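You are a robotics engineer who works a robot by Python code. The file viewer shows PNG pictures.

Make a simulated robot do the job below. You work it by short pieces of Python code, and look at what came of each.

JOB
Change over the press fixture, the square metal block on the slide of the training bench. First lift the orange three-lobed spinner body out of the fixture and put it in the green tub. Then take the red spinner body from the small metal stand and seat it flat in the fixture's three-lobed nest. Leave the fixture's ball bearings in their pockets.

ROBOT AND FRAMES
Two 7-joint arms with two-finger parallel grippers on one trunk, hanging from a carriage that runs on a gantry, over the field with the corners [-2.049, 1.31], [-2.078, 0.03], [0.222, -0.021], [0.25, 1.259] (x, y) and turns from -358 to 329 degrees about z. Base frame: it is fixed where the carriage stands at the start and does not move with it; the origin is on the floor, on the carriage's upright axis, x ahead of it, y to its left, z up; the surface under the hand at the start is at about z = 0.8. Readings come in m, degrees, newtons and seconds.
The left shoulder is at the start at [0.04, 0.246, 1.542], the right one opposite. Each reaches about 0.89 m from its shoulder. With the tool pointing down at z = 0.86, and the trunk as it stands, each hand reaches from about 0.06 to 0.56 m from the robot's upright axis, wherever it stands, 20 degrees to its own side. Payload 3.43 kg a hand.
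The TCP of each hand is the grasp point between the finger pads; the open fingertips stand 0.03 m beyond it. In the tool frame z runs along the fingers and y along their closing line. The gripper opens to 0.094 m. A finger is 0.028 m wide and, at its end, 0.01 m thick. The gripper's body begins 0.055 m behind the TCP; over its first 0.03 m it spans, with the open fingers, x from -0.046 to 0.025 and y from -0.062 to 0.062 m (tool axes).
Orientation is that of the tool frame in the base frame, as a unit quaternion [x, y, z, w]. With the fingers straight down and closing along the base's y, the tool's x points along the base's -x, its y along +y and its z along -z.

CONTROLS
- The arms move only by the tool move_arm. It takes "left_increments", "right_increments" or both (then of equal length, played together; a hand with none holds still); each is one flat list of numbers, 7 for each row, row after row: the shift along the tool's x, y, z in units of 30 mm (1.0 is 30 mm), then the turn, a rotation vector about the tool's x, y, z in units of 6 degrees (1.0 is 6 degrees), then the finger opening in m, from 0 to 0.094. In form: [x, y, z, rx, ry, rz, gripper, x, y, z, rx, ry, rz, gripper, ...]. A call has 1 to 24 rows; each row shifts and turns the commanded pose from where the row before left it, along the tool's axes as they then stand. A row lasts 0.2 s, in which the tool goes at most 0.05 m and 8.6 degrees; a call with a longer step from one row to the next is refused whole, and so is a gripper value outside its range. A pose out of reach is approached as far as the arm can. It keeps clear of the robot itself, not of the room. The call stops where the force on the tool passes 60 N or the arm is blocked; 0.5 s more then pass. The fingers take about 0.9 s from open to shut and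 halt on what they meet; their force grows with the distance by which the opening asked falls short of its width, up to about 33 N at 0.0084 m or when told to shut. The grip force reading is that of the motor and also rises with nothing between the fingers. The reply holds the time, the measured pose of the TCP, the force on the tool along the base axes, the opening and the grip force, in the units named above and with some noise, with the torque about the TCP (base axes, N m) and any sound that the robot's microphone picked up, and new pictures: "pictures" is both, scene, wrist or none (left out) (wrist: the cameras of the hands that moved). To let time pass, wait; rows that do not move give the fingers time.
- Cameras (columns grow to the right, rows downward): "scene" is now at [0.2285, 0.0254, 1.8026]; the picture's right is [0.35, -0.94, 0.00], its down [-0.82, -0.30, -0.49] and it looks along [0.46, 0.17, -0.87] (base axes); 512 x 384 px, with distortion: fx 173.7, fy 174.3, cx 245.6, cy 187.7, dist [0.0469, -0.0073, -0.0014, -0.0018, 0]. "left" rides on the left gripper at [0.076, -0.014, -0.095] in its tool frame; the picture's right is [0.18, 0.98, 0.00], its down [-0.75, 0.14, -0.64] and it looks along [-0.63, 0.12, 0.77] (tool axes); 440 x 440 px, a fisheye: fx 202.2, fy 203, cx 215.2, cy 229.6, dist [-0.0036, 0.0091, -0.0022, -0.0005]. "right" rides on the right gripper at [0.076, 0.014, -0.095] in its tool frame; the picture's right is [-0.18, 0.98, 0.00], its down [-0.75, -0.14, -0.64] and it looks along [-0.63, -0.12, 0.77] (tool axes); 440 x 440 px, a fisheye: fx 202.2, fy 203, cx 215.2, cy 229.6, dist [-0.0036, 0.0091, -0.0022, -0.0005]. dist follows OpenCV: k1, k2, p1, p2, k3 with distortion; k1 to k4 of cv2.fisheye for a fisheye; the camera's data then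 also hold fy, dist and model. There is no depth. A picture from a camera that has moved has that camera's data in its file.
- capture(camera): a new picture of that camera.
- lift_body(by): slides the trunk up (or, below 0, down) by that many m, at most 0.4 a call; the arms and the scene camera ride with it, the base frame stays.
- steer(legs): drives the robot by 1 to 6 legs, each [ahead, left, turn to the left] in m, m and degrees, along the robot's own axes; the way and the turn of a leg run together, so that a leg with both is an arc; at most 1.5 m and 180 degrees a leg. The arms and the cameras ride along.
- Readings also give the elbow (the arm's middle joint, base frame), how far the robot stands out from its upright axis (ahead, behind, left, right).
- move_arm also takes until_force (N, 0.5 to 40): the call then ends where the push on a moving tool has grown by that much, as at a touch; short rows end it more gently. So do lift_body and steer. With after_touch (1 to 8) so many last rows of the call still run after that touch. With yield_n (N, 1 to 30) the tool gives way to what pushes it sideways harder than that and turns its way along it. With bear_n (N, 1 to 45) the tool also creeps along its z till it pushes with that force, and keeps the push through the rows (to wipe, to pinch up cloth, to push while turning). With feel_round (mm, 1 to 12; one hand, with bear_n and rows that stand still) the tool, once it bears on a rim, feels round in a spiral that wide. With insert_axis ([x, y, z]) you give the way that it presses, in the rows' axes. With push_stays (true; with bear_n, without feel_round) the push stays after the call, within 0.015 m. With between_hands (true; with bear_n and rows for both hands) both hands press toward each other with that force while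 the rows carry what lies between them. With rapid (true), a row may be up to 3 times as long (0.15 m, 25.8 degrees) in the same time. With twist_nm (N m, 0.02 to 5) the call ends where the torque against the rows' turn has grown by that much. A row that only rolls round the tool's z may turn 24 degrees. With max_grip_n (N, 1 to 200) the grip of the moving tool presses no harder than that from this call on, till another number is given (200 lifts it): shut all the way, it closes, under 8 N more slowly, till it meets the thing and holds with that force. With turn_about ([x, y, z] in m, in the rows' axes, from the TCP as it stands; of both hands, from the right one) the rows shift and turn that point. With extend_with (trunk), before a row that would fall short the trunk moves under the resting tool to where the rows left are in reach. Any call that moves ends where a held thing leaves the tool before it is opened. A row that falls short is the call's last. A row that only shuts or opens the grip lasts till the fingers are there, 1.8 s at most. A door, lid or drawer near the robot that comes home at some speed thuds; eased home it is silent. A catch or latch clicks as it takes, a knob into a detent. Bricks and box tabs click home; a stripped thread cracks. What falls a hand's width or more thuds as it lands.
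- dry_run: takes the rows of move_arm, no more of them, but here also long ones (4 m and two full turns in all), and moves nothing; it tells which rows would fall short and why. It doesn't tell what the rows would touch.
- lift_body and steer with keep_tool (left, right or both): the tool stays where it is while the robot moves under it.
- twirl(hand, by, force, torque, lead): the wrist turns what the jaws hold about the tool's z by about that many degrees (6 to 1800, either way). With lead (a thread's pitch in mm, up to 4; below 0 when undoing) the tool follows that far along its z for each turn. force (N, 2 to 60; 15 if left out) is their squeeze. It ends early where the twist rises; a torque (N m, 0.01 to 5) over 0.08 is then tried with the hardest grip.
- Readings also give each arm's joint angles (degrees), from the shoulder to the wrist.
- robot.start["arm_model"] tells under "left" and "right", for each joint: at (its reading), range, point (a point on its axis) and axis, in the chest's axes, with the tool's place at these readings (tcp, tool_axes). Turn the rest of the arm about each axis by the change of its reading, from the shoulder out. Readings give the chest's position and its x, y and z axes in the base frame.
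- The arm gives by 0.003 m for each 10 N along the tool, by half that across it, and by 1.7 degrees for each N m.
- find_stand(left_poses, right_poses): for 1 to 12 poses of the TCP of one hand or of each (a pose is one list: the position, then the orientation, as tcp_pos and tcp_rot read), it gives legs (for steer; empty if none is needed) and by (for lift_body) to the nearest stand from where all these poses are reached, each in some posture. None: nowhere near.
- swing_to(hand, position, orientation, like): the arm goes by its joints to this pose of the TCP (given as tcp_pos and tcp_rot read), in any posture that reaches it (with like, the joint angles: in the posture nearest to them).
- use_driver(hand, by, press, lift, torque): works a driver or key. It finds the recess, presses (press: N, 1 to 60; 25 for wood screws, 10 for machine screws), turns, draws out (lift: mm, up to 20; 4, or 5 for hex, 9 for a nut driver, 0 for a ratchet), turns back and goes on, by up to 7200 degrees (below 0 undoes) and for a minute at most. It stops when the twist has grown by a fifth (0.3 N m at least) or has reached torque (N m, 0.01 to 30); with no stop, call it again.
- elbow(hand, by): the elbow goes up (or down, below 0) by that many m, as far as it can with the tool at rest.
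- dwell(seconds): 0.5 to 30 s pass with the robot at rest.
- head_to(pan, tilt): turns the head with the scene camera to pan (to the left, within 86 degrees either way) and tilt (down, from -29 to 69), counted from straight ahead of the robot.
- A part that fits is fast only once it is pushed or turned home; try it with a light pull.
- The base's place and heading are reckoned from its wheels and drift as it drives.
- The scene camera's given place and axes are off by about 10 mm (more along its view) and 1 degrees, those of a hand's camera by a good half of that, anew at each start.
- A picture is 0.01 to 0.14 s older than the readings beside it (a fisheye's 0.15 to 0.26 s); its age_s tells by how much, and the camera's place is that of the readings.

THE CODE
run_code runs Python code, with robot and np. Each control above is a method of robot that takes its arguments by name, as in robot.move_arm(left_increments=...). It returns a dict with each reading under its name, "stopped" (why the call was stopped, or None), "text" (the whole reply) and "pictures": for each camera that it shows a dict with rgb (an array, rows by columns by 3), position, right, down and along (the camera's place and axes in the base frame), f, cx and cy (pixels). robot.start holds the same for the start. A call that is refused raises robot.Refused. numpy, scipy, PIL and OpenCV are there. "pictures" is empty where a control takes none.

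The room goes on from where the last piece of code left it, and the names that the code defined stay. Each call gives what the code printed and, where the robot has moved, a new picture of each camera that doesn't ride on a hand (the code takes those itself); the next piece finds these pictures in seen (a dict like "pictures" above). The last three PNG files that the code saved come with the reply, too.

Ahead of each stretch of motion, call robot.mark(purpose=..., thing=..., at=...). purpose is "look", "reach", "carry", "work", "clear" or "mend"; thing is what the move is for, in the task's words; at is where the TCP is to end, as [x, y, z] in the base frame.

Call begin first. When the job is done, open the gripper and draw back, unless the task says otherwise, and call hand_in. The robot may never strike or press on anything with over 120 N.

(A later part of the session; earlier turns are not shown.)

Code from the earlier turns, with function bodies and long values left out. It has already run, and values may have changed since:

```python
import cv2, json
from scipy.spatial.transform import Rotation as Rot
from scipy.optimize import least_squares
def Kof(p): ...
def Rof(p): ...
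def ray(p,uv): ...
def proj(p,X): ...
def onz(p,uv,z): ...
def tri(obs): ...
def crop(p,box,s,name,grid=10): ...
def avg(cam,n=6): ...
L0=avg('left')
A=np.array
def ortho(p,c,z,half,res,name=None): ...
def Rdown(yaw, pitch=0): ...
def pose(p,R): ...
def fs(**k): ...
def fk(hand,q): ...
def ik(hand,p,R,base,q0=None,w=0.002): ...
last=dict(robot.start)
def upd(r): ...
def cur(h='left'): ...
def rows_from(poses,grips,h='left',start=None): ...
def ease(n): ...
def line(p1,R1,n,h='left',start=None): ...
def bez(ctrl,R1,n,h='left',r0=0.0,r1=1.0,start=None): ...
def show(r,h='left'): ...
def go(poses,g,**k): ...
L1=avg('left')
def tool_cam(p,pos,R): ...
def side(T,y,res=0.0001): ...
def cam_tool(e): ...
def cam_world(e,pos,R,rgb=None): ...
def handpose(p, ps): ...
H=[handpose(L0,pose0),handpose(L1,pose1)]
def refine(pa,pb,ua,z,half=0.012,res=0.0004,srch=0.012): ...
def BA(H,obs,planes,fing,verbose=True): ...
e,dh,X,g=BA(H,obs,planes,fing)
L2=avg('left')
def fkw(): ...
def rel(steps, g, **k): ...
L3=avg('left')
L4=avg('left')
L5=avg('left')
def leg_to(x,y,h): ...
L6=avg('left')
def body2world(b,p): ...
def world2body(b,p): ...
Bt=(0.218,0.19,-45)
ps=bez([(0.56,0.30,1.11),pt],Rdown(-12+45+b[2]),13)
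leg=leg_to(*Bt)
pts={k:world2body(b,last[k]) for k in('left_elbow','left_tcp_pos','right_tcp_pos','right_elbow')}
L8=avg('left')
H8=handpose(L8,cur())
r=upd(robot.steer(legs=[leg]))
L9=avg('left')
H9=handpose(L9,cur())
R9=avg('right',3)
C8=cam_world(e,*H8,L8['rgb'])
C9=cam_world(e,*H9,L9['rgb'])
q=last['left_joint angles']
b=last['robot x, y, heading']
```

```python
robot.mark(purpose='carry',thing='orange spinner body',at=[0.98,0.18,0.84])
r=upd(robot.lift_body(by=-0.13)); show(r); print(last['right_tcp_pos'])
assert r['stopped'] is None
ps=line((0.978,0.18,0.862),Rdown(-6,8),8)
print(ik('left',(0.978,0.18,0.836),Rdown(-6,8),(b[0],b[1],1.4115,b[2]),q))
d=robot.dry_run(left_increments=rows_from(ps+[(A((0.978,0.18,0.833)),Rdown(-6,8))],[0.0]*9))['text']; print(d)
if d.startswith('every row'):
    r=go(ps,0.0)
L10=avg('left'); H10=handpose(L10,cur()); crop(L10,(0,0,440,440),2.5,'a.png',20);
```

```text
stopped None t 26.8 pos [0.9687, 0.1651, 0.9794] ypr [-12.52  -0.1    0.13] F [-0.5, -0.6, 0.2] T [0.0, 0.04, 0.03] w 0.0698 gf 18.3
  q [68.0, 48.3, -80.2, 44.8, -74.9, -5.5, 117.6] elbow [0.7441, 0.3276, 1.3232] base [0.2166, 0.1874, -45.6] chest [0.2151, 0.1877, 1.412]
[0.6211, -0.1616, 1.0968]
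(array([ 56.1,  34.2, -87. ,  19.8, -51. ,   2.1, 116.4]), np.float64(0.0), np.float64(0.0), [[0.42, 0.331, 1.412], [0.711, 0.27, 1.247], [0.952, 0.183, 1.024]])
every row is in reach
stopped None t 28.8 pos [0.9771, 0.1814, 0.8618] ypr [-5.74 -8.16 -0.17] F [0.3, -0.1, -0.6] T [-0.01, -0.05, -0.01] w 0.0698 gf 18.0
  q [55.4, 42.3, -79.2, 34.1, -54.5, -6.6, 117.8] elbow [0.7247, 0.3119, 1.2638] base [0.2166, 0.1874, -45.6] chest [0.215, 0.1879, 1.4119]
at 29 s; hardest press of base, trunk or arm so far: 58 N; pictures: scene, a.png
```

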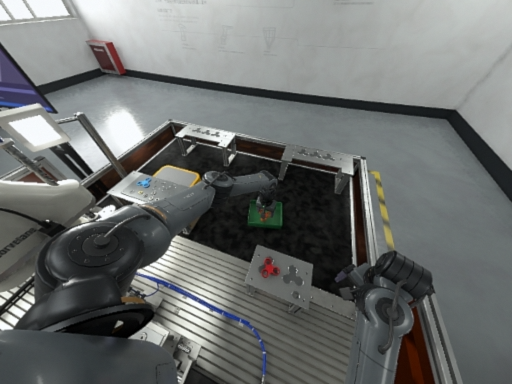

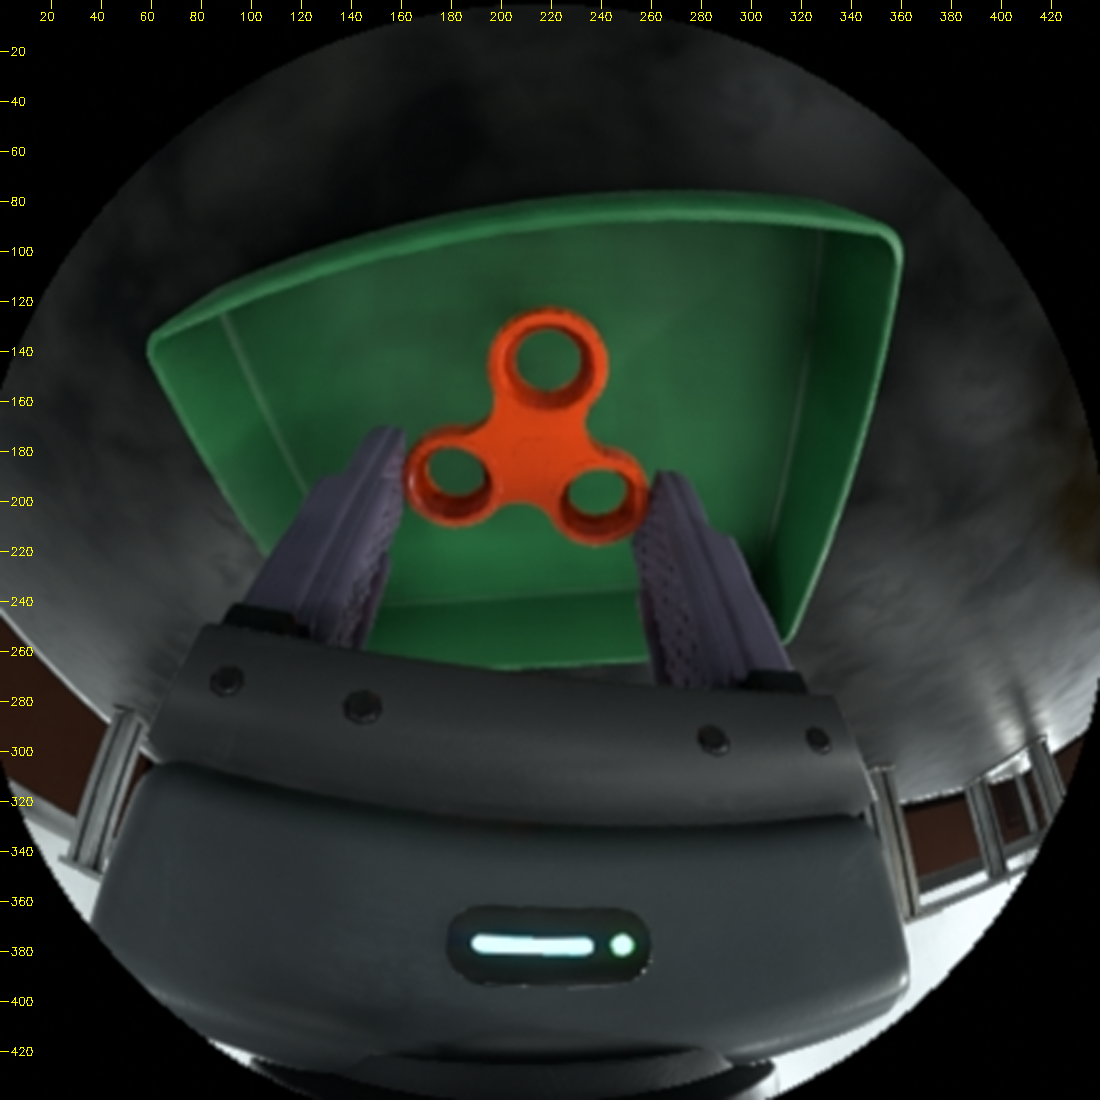

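```python
C10=cam_world(e,*H10,L10['rgb'])
print(*tri([(C9,A((160.3,110.3))),(C10,A((59,138)))]),*tri([(C9,A((266,84.5))),(C10,A((359,94)))]))
r=rel([(0,0,-0.003)]*3+[(0,0,-0.002)]*12,0.0,until_force=3.5)
L11=avg('left',3); crop(L11,(40,60,400,300),3,'a.png',20);
```

```text
[0.93   0.0763 0.8381] [array([0.2, 0.3]), array([-0.4, -0.7])] [0.8897 0.2593 0.835 ] [array([-0. ,  0.1]), array([ 0.1, -0.2])]
stopped stopped in row 14 (left hand): the force on the tool changed by as much as was asked; the commanded pose now lies on the row's line, as far along as the tool got t 32.0 pos [0.978, 0.1814, 0.8356] ypr [-5.74 -8.16 -0.05] F [1.1, 0.9, 0.9] T [0.04, 0.0, 0.01] w 0.0698 gf 18.1
  q [55.3, 33.4, -82.6, 17.4, -51.5, 0.1, 112.8] elbow [0.7085, 0.267, 1.2434] base [0.2166, 0.1874, -45.6] chest [0.215, 0.1878, 1.4122]
at 32 s; hardest press of base, trunk or arm so far: 58 N; pictures: scene, a.png
```

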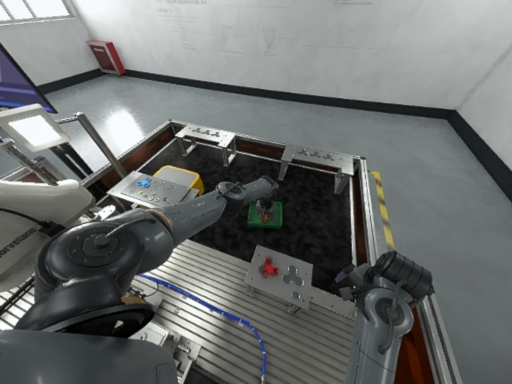

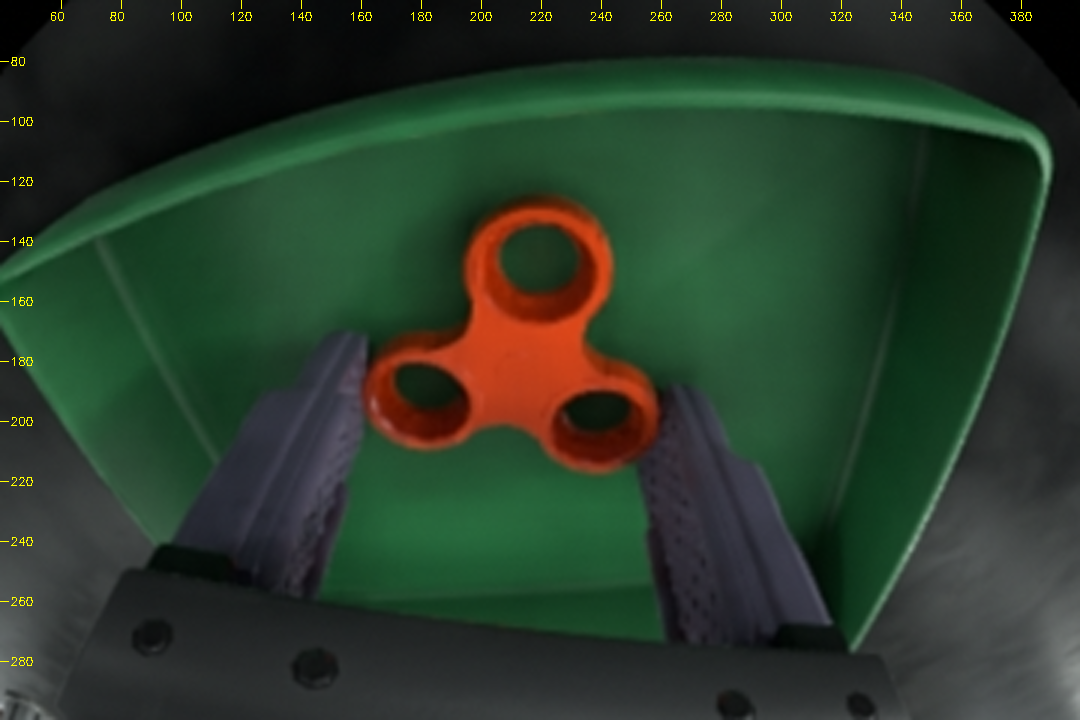

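```python
robot.mark(purpose='clear',thing='orange spinner body',at=[0.978,0.181,0.966])
r=rel([(0,0,0)],0.088)
r=upd(robot.lift_body(by=0.13)); show(r)
L12=avg('left',3); crop(L12,(0,0,440,440),2,'a.png',20)
assert r['stopped'] is None
ps=bez([(0.93,0.17,1.08),(0.70,0.085,1.13),(0.661,0.072,1.065)],Rdown(-28.5),15)
q=last['left_joint angles']
for p_,R_ in ps[2::3]:
    o=ik('left',p_,R_,(b[0],b[1],1.542,b[2]),q); q=o[0]; print(o)
print(robot.dry_run(left_increments=rows_from(ps,[0.088]*15))['text'])
```

```text
stopped None t 32.5 pos [0.978, 0.1816, 0.8356] ypr [-5.74 -8.16 -0.05] F [-0.2, 0.5, 0.1] T [0.02, -0.03, -0.02] w 0.0879 gf 0.2
  q [55.3, 33.4, -82.6, 17.3, -51.5, 0.1, 112.8] elbow [0.7085, 0.267, 1.2434] base [0.2166, 0.1874, -45.6] chest [0.215, 0.1878, 1.4122]
stopped None t 34.6 pos [0.9764, 0.1813, 0.9656] ypr [-5.74 -8.04 -0.06] F [1.0, -0.7, 0.5] T [0.01, 0.0, 0.0] w 0.0879 gf 0.1
  q [55.3, 33.4, -83.3, 17.5, -51.3, 0.6, 113.3] elbow [0.7074, 0.267, 1.3723] base [0.2166, 0.1875, -45.5] chest [0.2148, 0.1868, 1.5423]
(array([ 55.2,  46.1, -80.6,  44.1, -55.5,  -8.5, 121.6]), np.float64(0.0), np.float64(0.0), [[0.42, 0.331, 1.542], [0.729, 0.335, 1.399], [0.934, 0.179, 1.185]])
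(array([ 56.4,  56.4, -78.6,  73.6, -64.7, -16.2, 134. ]), np.float64(0.0), np.float64(0.0), [[0.42, 0.331, 1.542], [0.736, 0.388, 1.429], [0.868, 0.155, 1.244]])
(array([ 57.4,  57. , -78.4,  95.1, -73.7, -21. , 148.3]), np.float64(0.0), np.float64(0.0), [[0.42, 0.331, 1.542], [0.737, 0.39, 1.434], [0.77, 0.116, 1.28]])
(array([ 56.4,  50.6, -80.3, 103.7, -77.8, -24.8, 157.8]), np.float64(0.0), np.float64(0.0), [[0.42, 0.331, 1.542], [0.734, 0.357, 1.414], [0.686, 0.082, 1.276]])
(array([ 54.6,  47.1, -81.9, 102.8, -76.3, -26.9, 157.6]), np.float64(0.0), np.float64(0.0), [[0.42, 0.331, 1.542], [0.728, 0.341, 1.399], [0.661, 0.072, 1.255]])
every row is in reach
at 35 s; hardest press of base, trunk or arm so far: 58 N; pictures: scene, a.png
```

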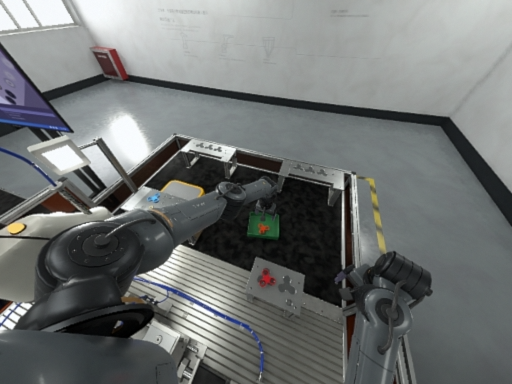

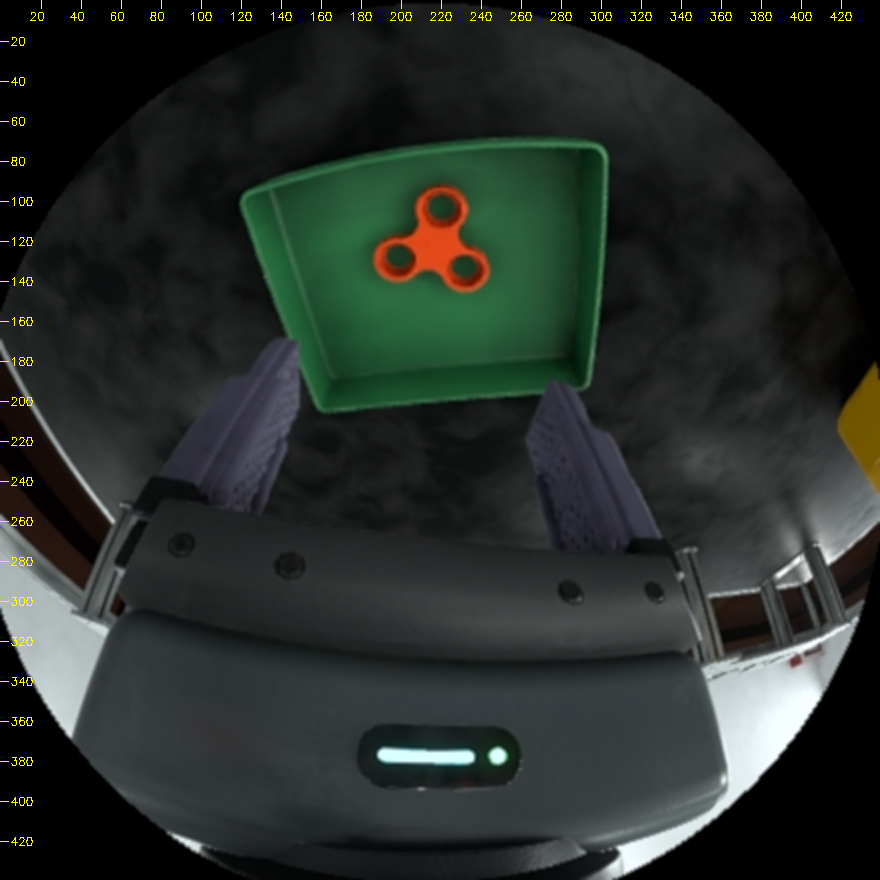

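```python
robot.mark(purpose='reach',thing='red spinner body',at=[0.661,0.072,1.0])
r=go(ps,0.088)
L13=avg('left'); H13=handpose(L13,cur()); print(H13[0],fkw()); C13=cam_world(e,*H13,L13['rgb'])
crop(L13,(120,60,320,240),5,'a.png');ortho(C13,(0.65,0.075),0.974,0.07,0.00014,'b.png');
```

```text
stopped None t 38.0 pos [0.6617, 0.0723, 1.065] ypr [-28.6   -0.08   0.14] F [0.8, -0.1, 0.5] T [0.02, -0.02, -0.01] w 0.0879 gf 0.0
  q [56.6, 47.3, -84.7, 102.9, -74.9, -25.9, 158.0] elbow [0.7297, 0.339, 1.4045] base [0.2166, 0.1874, -45.6] chest [0.2144, 0.1874, 1.5428]
[0.6609 0.0729 1.0656] [0.6603 0.072  1.0659]
at 38 s; hardest press of base, trunk or arm so far: 58 N; pictures: scene, a.png, b.png
```

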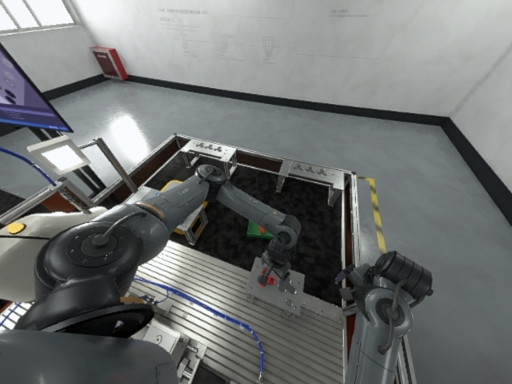

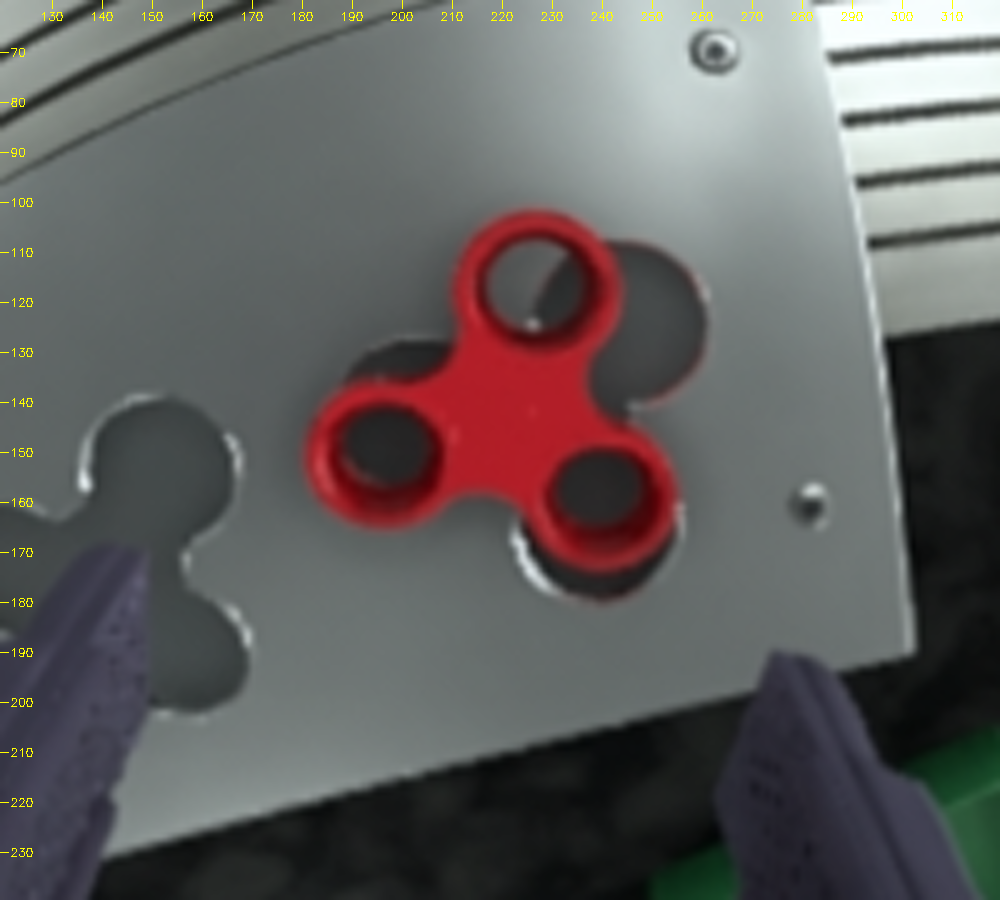

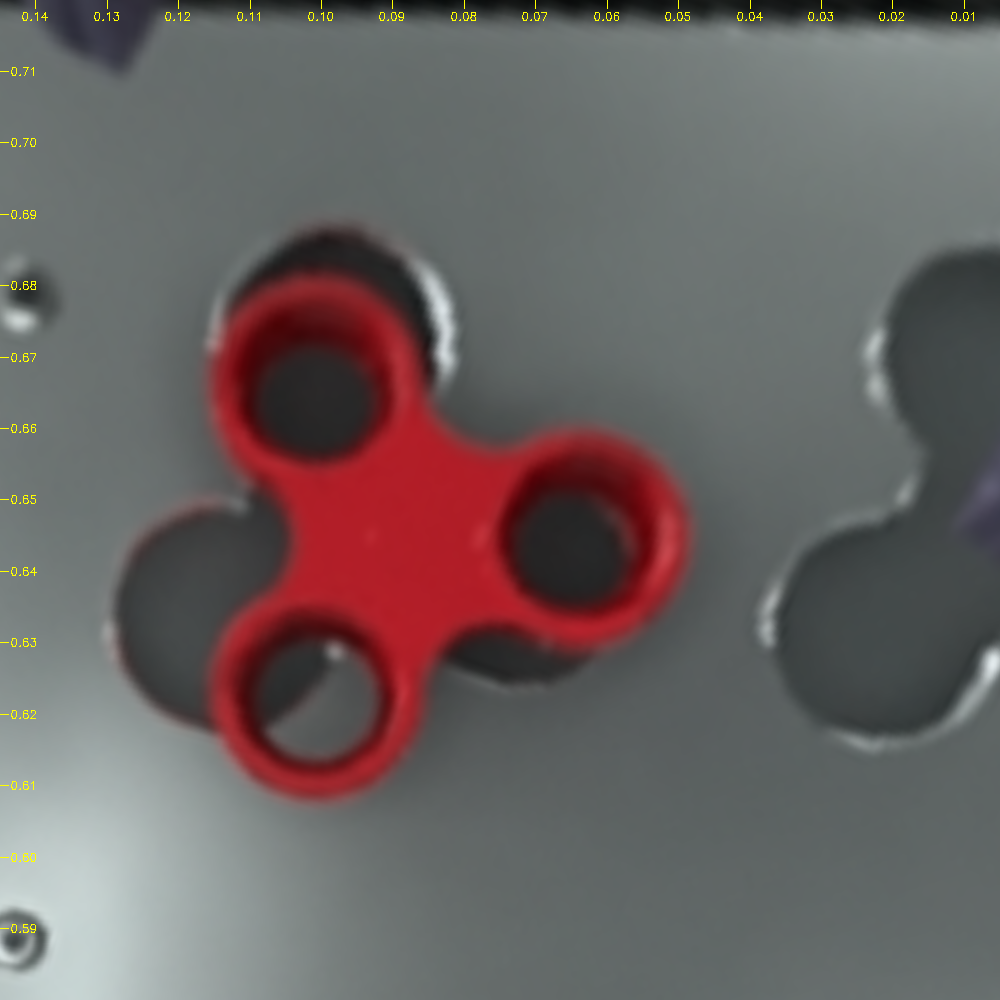

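```python
from scipy import ndimage as ndi
def edges(p,box=(130,70,300,250)):
    x0,y0,x1,y1=box; s=6
    im=cv2.resize(p['rgb'][y0:y1,x0:x1].astype(np.float32),None,fx=s,fy=s,interpolation=cv2.INTER_CUBIC)
    red=im[...,0]-0.5*(im[...,1]+im[...,2])
    loc=ndi.maximum_filter(red,size=4*s+1)
    m=((red>0.5*loc)&(red>18)).astype(np.uint8)
    n,lab,st,_=cv2.connectedComponentsWithStats(m); m=(lab==1+st[1:,4].argmax()).astype(np.uint8)
    cs,h=cv2.findContours(m,cv2.RETR_CCOMP,cv2.CHAIN_APPROX_NONE)
    cs=sorted(cs,key=cv2.contourArea,reverse=True)[:4]
    cs=[((c[::5,0]+.5)/s-.5+[x0,y0]) for c in cs]
    return cs[0],np.vstack(cs[1:])
def body_res(cam,ed,c,R,d,ro,rh,t,tout=None):
    out=[]; L=A([[d*np.cos(a),d*np.sin(a)] for a in np.radians([180,-60,60])])
    o=R.inv().apply(cam['position']-c)
    for kind,uv in enumerate(ed):
        D=R.inv().apply(ray(cam,uv)); zs=np.linspace(-0.0005,-(t if (kind or tout is None) else tout)+0.0005,6)
        P=o[None,None,:2]+D[:,None,:2]*((zs[None,:]-o[2])/D[:,2:3])[...,None]
        dist=np.linalg.norm(P[:,:,None,:]-L[None,None],axis=3); j=dist.mean(1).argmin(1); dj=dist[np.arange(len(j)),:,j]
        if kind==0:
            v=P.mean(1)-L[j]; cs=(v*L[j]).sum(1)/np.linalg.norm(v,axis=1)/d
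            out.append((dj.min(1)-ro)*np.clip((cs+0.3)*5,0,1))
        else: out.append(dj.max(1)-rh)
    return np.concatenate(out)*1000
def Rz(a): return Rot.from_euler('z',a,degrees=True)
E={k:edges(v) for k,v in dict(L1=L1,L2=L2,L3=L3,L4=L4,L5=L5,L6=L6,L13=L13).items()}; E['L0']=edges(L0,(180,10,280,110))
# orange in nest, several views
cams=[cam_world(e,*H[i]) for i in range(4)]
def f(x): return np.concatenate([body_res(cams[i],E['L%d'%i],A([x[8+2*i]+x[0],x[9+2*i]+x[1],x[2]])/1000,Rz(x[3]),*x[4:8]/1000,tout=0.004)/0.3 for i in range(4)]+[x[8:]/0.15])
s=least_squares(f,np.r_[283,401,973,3,24.5,14.5,10.5,8,np.zeros(8)],loss='soft_l1',f_scale=3); print(s.x,np.std(s.fun)*0.3)
TC=cam_tool(e); Rflip=Rot.from_quat([0,1,0,0])
def fit_tool(ed,x0,d=24.2,tout=None,tilt=False,t=None):
    # pose in 'level hand' axes: x ahead, y left, z up from the TCP
    cam=cam_world(e,np.zeros(3),Rflip)
    def f(x): return np.r_[body_res(cam,ed,x[:3]/1000,Rot.from_euler('ZYX',[x[3],x[7],x[8]],degrees=True),d/1000,*x[4:7]/1000,tout=tout),x[7:9]*(0.01 if tilt else 100),0 if t is None else (x[6]-t)*100]
    s=least_squares(f,np.r_[x0,14.5,10.5,8,0,0],loss='soft_l1',f_scale=0.3); return s.x.round(2),round(np.std(s.fun),2)
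for k in('L1','L2','L3','L4'): print(k,*fit_tool(E[k],[-12,0,{'L1':-96,'L2':-38}.get(k,-26),0],tout=0.004))
for k in('L5','L6'): print(k,*fit_tool(E[k],[-12,0,-26,0])); print(k,*fit_tool(E[k],[-12,0,-26,0],tilt=True))
print('red',*fit_tool(E['L13'],[-20,5,-92,0]));print('red',*fit_tool(E['L13'],[-20,5,-92,0],tilt=True))
```

```text
[281.7673 401.0869 976.2433   2.7229  23.5314  14.2555   9.7017  10.8022
   1.428   -0.6307  -0.0128  -0.1128  -0.3912   0.1096  -0.1258   0.6459] 0.4344398194265362
L1 [ -9.75   7.12 -97.46  -0.42  14.56  10.08  11.33  -0.     0.  ] 0.33
L2 [-11.83   1.65 -39.14  -0.41  14.41  10.24  12.02  -0.     0.  ] 0.43
L3 [-12.83  -0.98 -26.11  -0.37  14.58  10.22  11.69  -0.     0.  ] 0.46
L4 [-13.38  -0.27 -26.09   1.48  14.37  10.24  11.75  -0.     0.  ] 0.43
L5 [-12.73  -0.02 -26.62   1.34  14.21  10.68  12.09  -0.     0.  ] 0.58
L5 [-12.79   0.19 -29.81   0.95  14.41   9.96  12.5   -8.42   0.15] 0.38
L6 [-12.73  -0.16 -26.71   1.35  14.31  10.55  11.73  -0.     0.  ] 0.53
L6 [-12.54  -0.   -30.26   1.18  14.58   9.93  12.05  -8.04   0.75] 0.3
red [-22.73   5.49 -86.61  -1.42  14.32  10.31  13.93  -0.     0.  ] 0.36
red [-22.88   5.47 -87.69  -1.38  14.43  10.13  14.86  -2.98   0.98] 0.33
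at 38 s; hardest press of base, trunk or arm so far: 58 N; pictures: none, as the robot has not moved
```

```python
Rl=H13[1]*Rflip.inv(); cw=H13[0]+Rl.apply(A([-22.7,5.5,-86.6])/1000); yaw_r=Rl.as_euler('ZYX',degrees=True)[0]-1.4
tgt=cw+Rz(yaw_r).apply([0.0121,0,0.028]); print(cw,yaw_r,tgt)
robot.mark(purpose='reach',thing='red spinner body',at=list(map(float,tgt-[0,0,0.0025])))
ps=bez([tgt+[0,0,0.04],tgt+[0,0,0.025],tgt],Rdown(yaw_r),8,start=H13,r1=0.6)
r=upd(robot.move_arm(left_increments=rows_from(ps,[0.088]*8,start=H13))); show(r)
L14=avg('left'); H14=handpose(L14,cur()); E['L14']=edges(L14)
print('red',*fit_tool(E['L14'],[-12,0,-28,0])); print('red',*fit_tool(E['L14'],[-12,0,-28,0],tilt=True)); print('red',*fit_tool(E['L14'],[-12,0,-28,0],tout=0.008))
print('or',*fit_tool(E['L6'],[-12,0,-28,0],tout=0.008))
crop(L14,(120,90,320,280),5,'a.png');
```

```text
[0.6438 0.0887 0.979 ] -30.0570957235431 [0.6543 0.0827 1.007 ]
stopped None t 40.1 pos [0.6542, 0.0816, 1.0121] ypr [-30.12   0.5    1.41] F [-3.5, 1.8, 18.5] T [0.8, -0.31, 0.24] w 0.0879 gf 0.4
  q [51.8, 44.8, -86.9, 96.7, -68.7, -29.1, 151.5] elbow [0.7183, 0.3343, 1.3787] base [0.2166, 0.1874, -45.6] chest [0.2147, 0.1875, 1.543]
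red [-63.1    1.98  77.55  -9.35   8.15  21.86 -15.8   -0.    -0.  ] 0.0
red [-56.21  -3.47  49.2    8.85  11.58  23.79 -21.23 -16.09   1.09] 0.19
red [-63.17   6.31  71.61  -0.26  14.97  23.04 -21.74   0.    -0.  ] 0.0
or [-12.74  -0.19 -26.76   1.39  14.42  10.68  12.44  -0.     0.  ] 0.47
at 40 s; hardest press of base, trunk or arm so far: 58 N; pictures: scene, a.png
```

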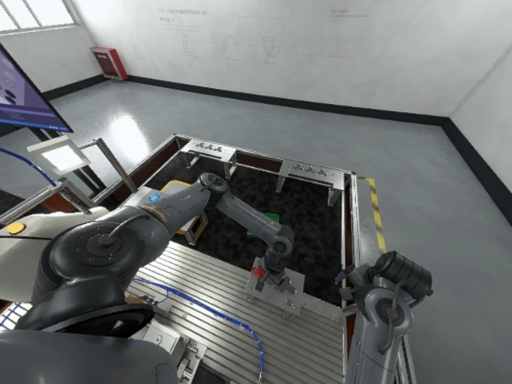

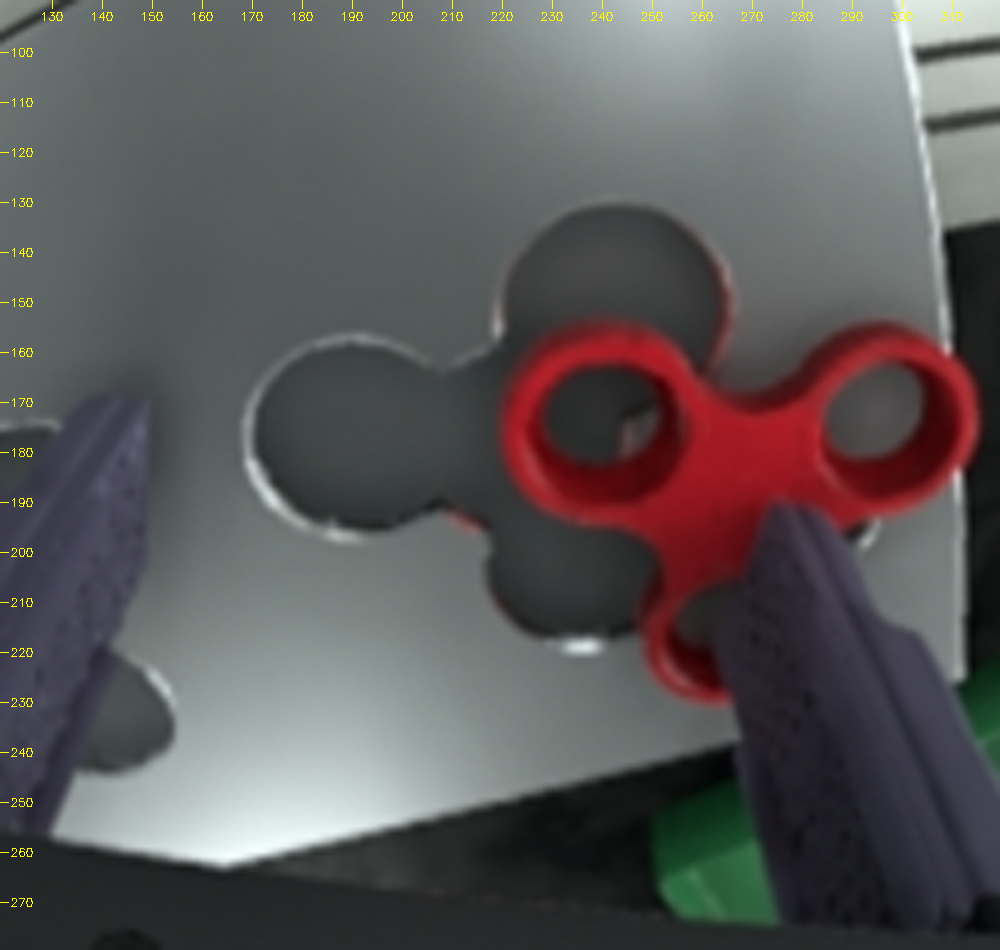

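```python
print(r['text'])
robot.mark(purpose='mend',thing='red spinner body',at=[0.654,0.083,1.05])
r=rel([(0,0,d) for d in (0.004,0.008,0.013,0.012,0.006)],0.088)
L15=avg('left'); H15=handpose(L15,cur()); C15=cam_world(e,*H15,L15['rgb'])
crop(L15,(140,60,340,260),5,'a.png');ortho(C15,(0.66,0.10),0.979,0.07,0.00014,'b.png')
E['L15']=edges(L15,(170,80,340,250))
```

```text
time_s: 40.1
left_tcp_pos: [0.6542, 0.0816, 1.0121]
left_tcp_rot: [0.26, 0.966, 0.013, -0.001]
left_ft_force: [-3.5, 1.8, 18.5]
left_wrist_torque: [0.8, -0.31, 0.24]
left_gripper_width: 0.0879
left_grip_force: 0.4
left_joint angles: [51.8, 44.8, -86.9, 96.7, -68.7, -29.1, 151.5]
left_elbow: [0.7183, 0.3343, 1.3787]
right_tcp_pos: [0.6211, -0.1612, 1.2264]
right_tcp_rot: [0.387, 0.922, 0.0, 0.0]
right_ft_force: [-0.2, 0.4, 0.7]
right_wrist_torque: [0.0, -0.02, -0.01]
right_gripper_width: 0.0942
right_grip_force: 0.0
right_joint angles: [35.1, -15.9, -30.7, 76.6, 13.9, -115.0, 21.2]
right_elbow: [0.2911, -0.0893, 1.2964]
left joints allow a turn about the tool's z of: [340.0, -30.0]
trunk travel left (down, up): [-0.695, 0.086]
robot x, y, heading: [0.2166, 0.1874, -45.6]
stands out: [0.583, 0.094, 0.535, 0.317]
chest position: [0.2147, 0.1875, 1.543]
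chest axes: [[0.7003, -0.7139, 0.0003], [0.7139, 0.7003, 0.0004], [-0.0005, -0.0001, 1.0]]
head pan, tilt: [65.0, 48.0]
hardest press of base, trunk or arm so far: 58 N
stops so far: 1
stopped None t 41.4 pos [0.6547, 0.0829, 1.0488] ypr [-30.27   0.39   0.13] F [-0.3, -0.4, 0.2] T [-0.01, -0.01, 0.0] w 0.0879 gf 0.0
  q [54.7, 48.0, -85.9, 102.9, -72.2, -27.1, 155.1] elbow [0.728, 0.3465, 1.4001] base [0.2166, 0.1874, -45.6] chest [0.2144, 0.1874, 1.5428]
at 41 s; hardest press of base, trunk or arm so far: 58 N; pictures: scene, a.png, b.png
```

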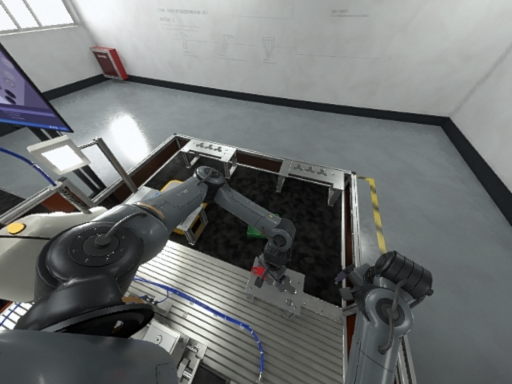

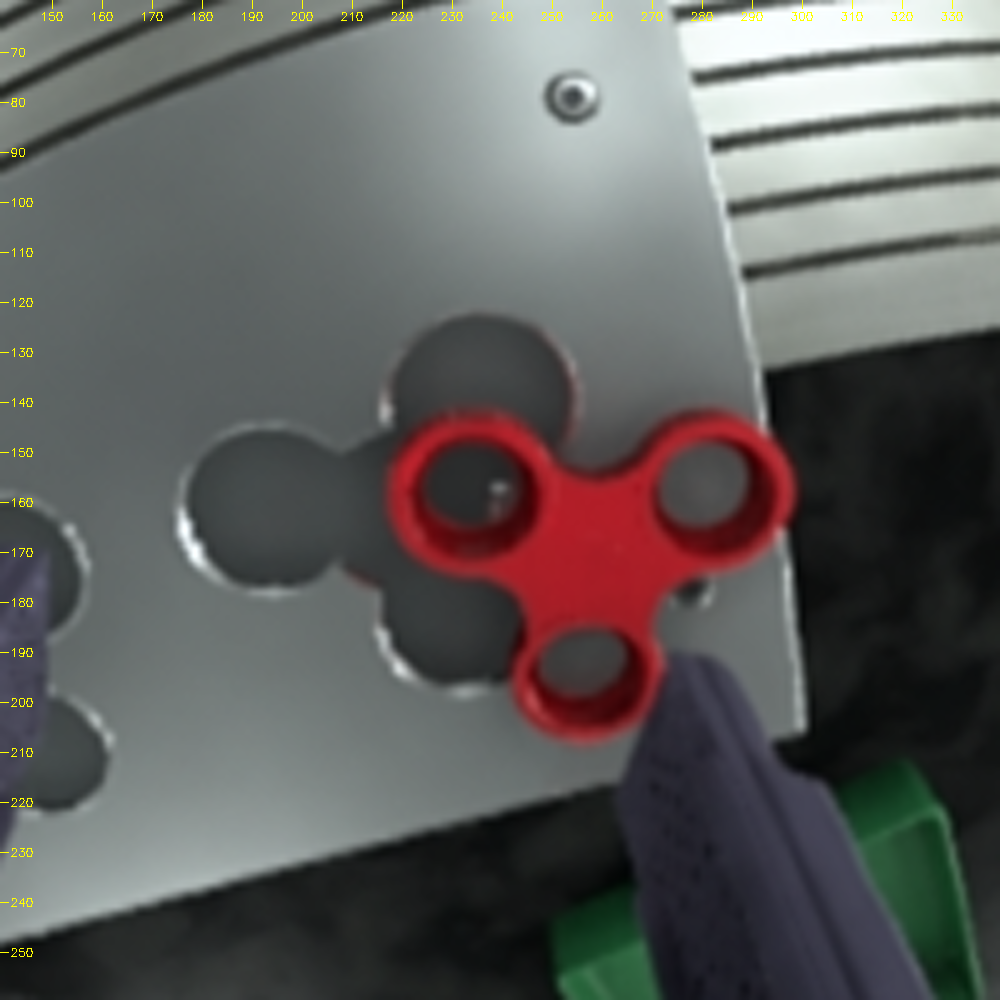

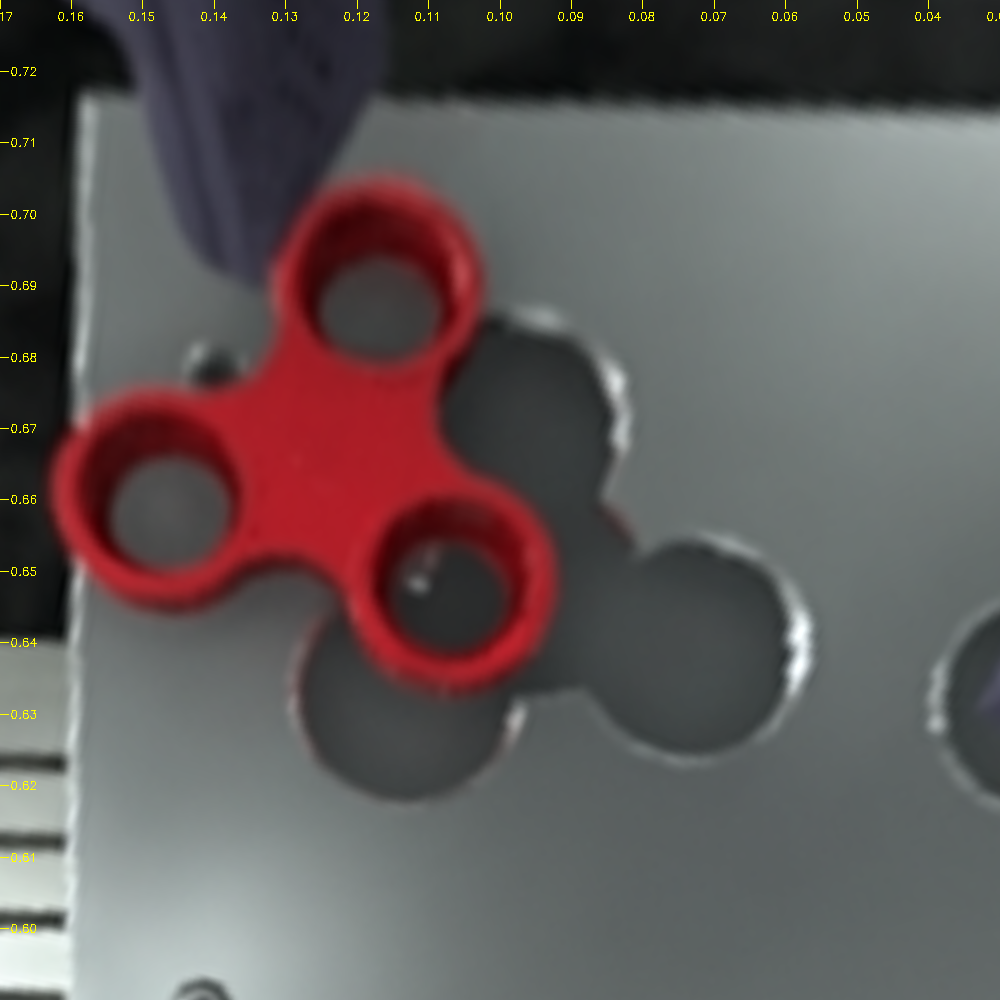

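```python
x,sd=fit_tool(E['L15'],[-10,41,-69,73],d=23.7); print(x,sd); print(*fit_tool(E['L15'],[-10,41,-69,73],d=23.7,tilt=True))
print('ref',*fit_tool(E['L3'],[-12,0,-26,0],d=23.7,tout=0.006),*fit_tool(E['L6'],[-12,0,-26,0],d=23.7))
Rl=H15[1]*Rflip.inv(); cw=H15[0]+Rl.apply(x[:3]/1000); yaw_r=Rl.as_euler('ZYX',degrees=True)[0]+x[3]
tgt=cw+Rz(yaw_r).apply([0.0125,0,0]); tgt[2]=1.022; print(cw,yaw_r,tgt)
ps=bez([tgt+[0,0,0.027],tgt],Rdown(yaw_r),14,start=H15)
d=robot.dry_run(left_increments=rows_from(ps,[0.088]*14,start=H15))['text']; print(d)
assert d.startswith('every') and abs(cw[0]-0.666)<0.005 and abs(cw[1]-0.124)<0.005
robot.mark(purpose='reach',thing='red spinner body',at=[float(tgt[0]),float(tgt[1]),1.006])
r=upd(robot.move_arm(left_increments=rows_from(ps,[0.088]*14,start=H15))); show(r)
L16=avg('left'); H16=handpose(L16,cur()); E['L16']=edges(L16)
print('red',*fit_tool(E['L16'],[-12,0,-38,0],d=23.7)); print('red',*fit_tool(E['L16'],[-12,0,-38,0],d=23.7,tilt=True))
crop(L16,(120,90,320,280),5,'a.png');
```

```text
[-11.5   39.56 -62.31  74.18  13.7   10.27  12.07  -0.     0.  ] 0.72
[-11.1   39.37 -63.61  74.68  13.76  10.09  12.42  -3.67   0.85] 0.69
ref [-14.02  -1.17 -23.4   -0.34  14.12  10.13  12.04  -0.     0.  ] 0.46 [-13.99  -0.37 -24.21   1.35  14.01  10.34  11.51  -0.     0.  ] 0.52
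[0.6637 0.1235 0.9861] 43.940592356742265 [0.6727 0.1322 1.022 ]
left hand would fall short: row 7, 8, 9, 10, 11 (row 7: joint 5, 7 at its end (1 is at the shoulder); short by 0.006 m and 7.0 degrees; another posture of the arm reaches the last pose; with extend_with the robot looks for a place from which the rows are in reach)
Traceback (most recent call last):
  File "code32", line 8, in <module>
    assert d.startswith('every') and abs(cw[0]-0.666)<0.005 and abs(cw[1]-0.124)<0.005
           ^^^^^^^^^^^^^^^^^^^^^^^^^^^^^^^^^^^^^^^^^^^^^^^^^^^^^^^^^^^^^^^^^^^^^^^^^^^
AssertionError
at 41 s; hardest press of base, trunk or arm so far: 58 N; pictures: scene
```

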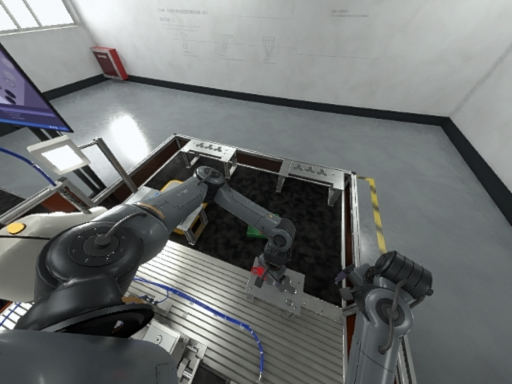

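```python
yaw_r-=120
tgt=cw+Rz(yaw_r).apply([0.0135,0,0]); tgt[2]=1.024; print(cw,yaw_r,tgt)
ps=bez([tgt+[0,0,0.025],tgt],Rdown(yaw_r),10,start=H15)
d=robot.dry_run(left_increments=rows_from(ps,[0.088]*10,start=H15))['text']; print(d)
assert d.startswith('every')
robot.mark(purpose='reach',thing='red spinner body',at=[float(tgt[0]),float(tgt[1]),1.007])
r=upd(robot.move_arm(left_increments=rows_from(ps,[0.088]*10,start=H15))); show(r)
L16=avg('left'); H16=handpose(L16,cur()); E['L16']=edges(L16)
print('red',*fit_tool(E['L16'],[-12,0,-38,0],d=23.7)); print('red',*fit_tool(E['L16'],[-12,0,-38,0],d=23.7,tilt=True))
crop(L16,(120,90,320,280),5,'a.png');
```

```text
[0.6637 0.1235 0.9861] -76.05940764325774 [0.667  0.1104 1.024 ]
every row is in reach
stopped None t 43.6 pos [0.6681, 0.1082, 1.0245] ypr [-75.71   0.11  -0.23] F [-0.1, -0.1, -1.0] T [0.02, 0.0, 0.0] w 0.0879 gf 0.0
  q [56.2, 51.4, -92.6, 101.9, -64.2, -25.7, 104.8] elbow [0.7314, 0.3657, 1.4087] base [0.2166, 0.1874, -45.6] chest [0.2144, 0.1874, 1.5427]
red [-15.09   1.43 -42.59  -1.02  13.77  10.01  12.28  -0.     0.  ] 0.44
red [-14.83   1.5  -45.82  -0.99  14.11   9.59  12.61  -6.39   1.19] 0.29
at 44 s; hardest press of base, trunk or arm so far: 58 N; pictures: scene, a.png
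```

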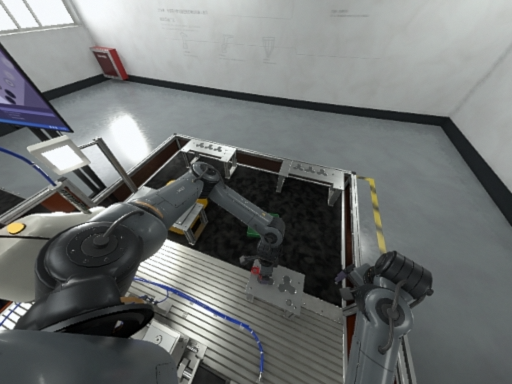

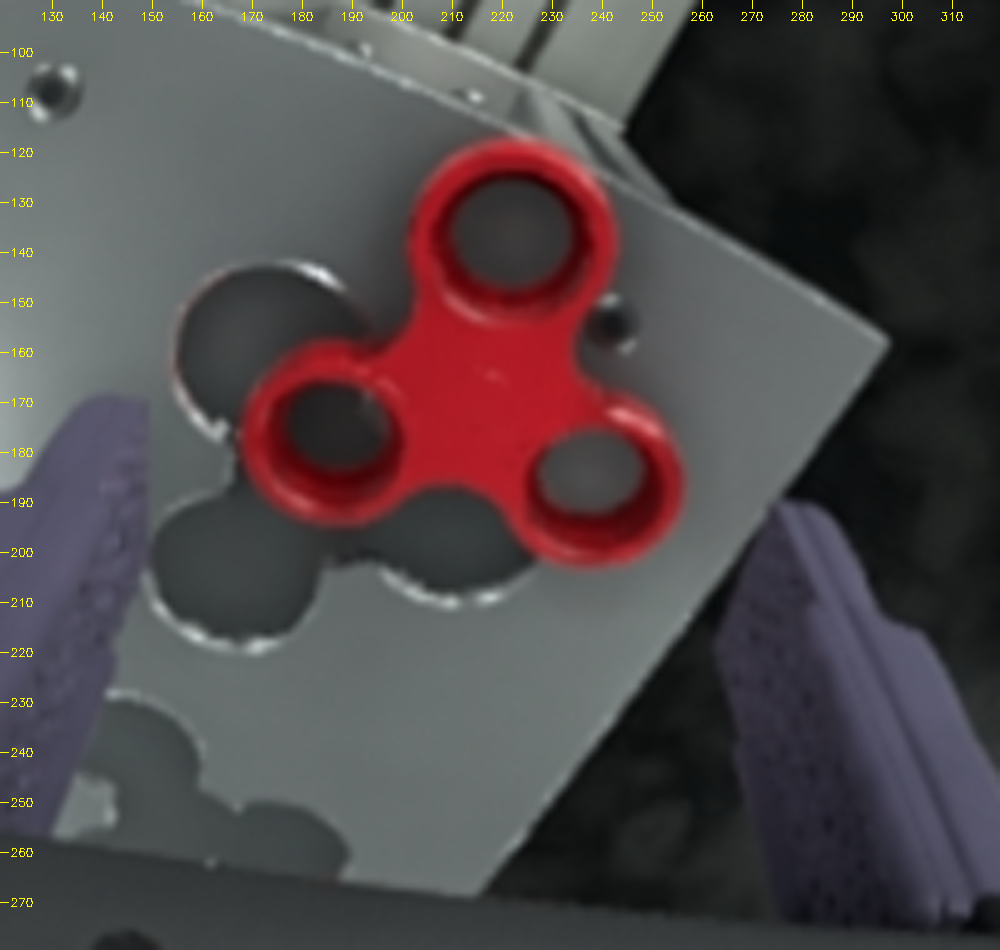

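```python
def lvl(dxyz_mm,dyaw,n,g,**k):
    # shift in level-hand axes (x ahead, y left, z up), eased
    s=np.diff(np.r_[0,ease(n)]); out=[]
    for a in s: out+=[-dxyz_mm[0]*a/30,dxyz_mm[1]*a/30,-dxyz_mm[2]*a/30,0,0,-dyaw*a/6,g]
    r=upd(robot.move_arm(left_increments=list(map(float,out)),**k)); show(r); return r
r=lvl((-1.3,1.8,-18.3),-0.8,5,0.088,until_force=5)
L17=avg('left'); H17=handpose(L17,cur()); E['L17']=edges(L17)
print('red',*fit_tool(E['L17'],[-12,0,-26,0],d=23.7)); print('red',*fit_tool(E['L17'],[-12,0,-26,0],d=23.7,tilt=True))
crop(L17,(120,90,320,280),5,'a.png');
```

```text
stopped None t 45.0 pos [0.6688, 0.1104, 1.0056] ypr [-76.6   -0.53  -0.31] F [0.5, -0.8, 0.3] T [0.05, 0.0, -0.02] w 0.0879 gf 0.1
  q [54.4, 50.9, -93.3, 99.6, -60.9, -26.3, 101.2] elbow [0.728, 0.366, 1.4017] base [0.2166, 0.1874, -45.6] chest [0.2144, 0.1874, 1.5427]
red [-13.83  -0.96 -24.91   0.2   13.94  10.07  11.74  -0.     0.  ] 0.43
red [-13.47  -0.91 -27.59   0.26  14.24   9.65  11.44  -4.93   0.74] 0.34
at 45 s; hardest press of base, trunk or arm so far: 58 N; pictures: scene, a.png
```

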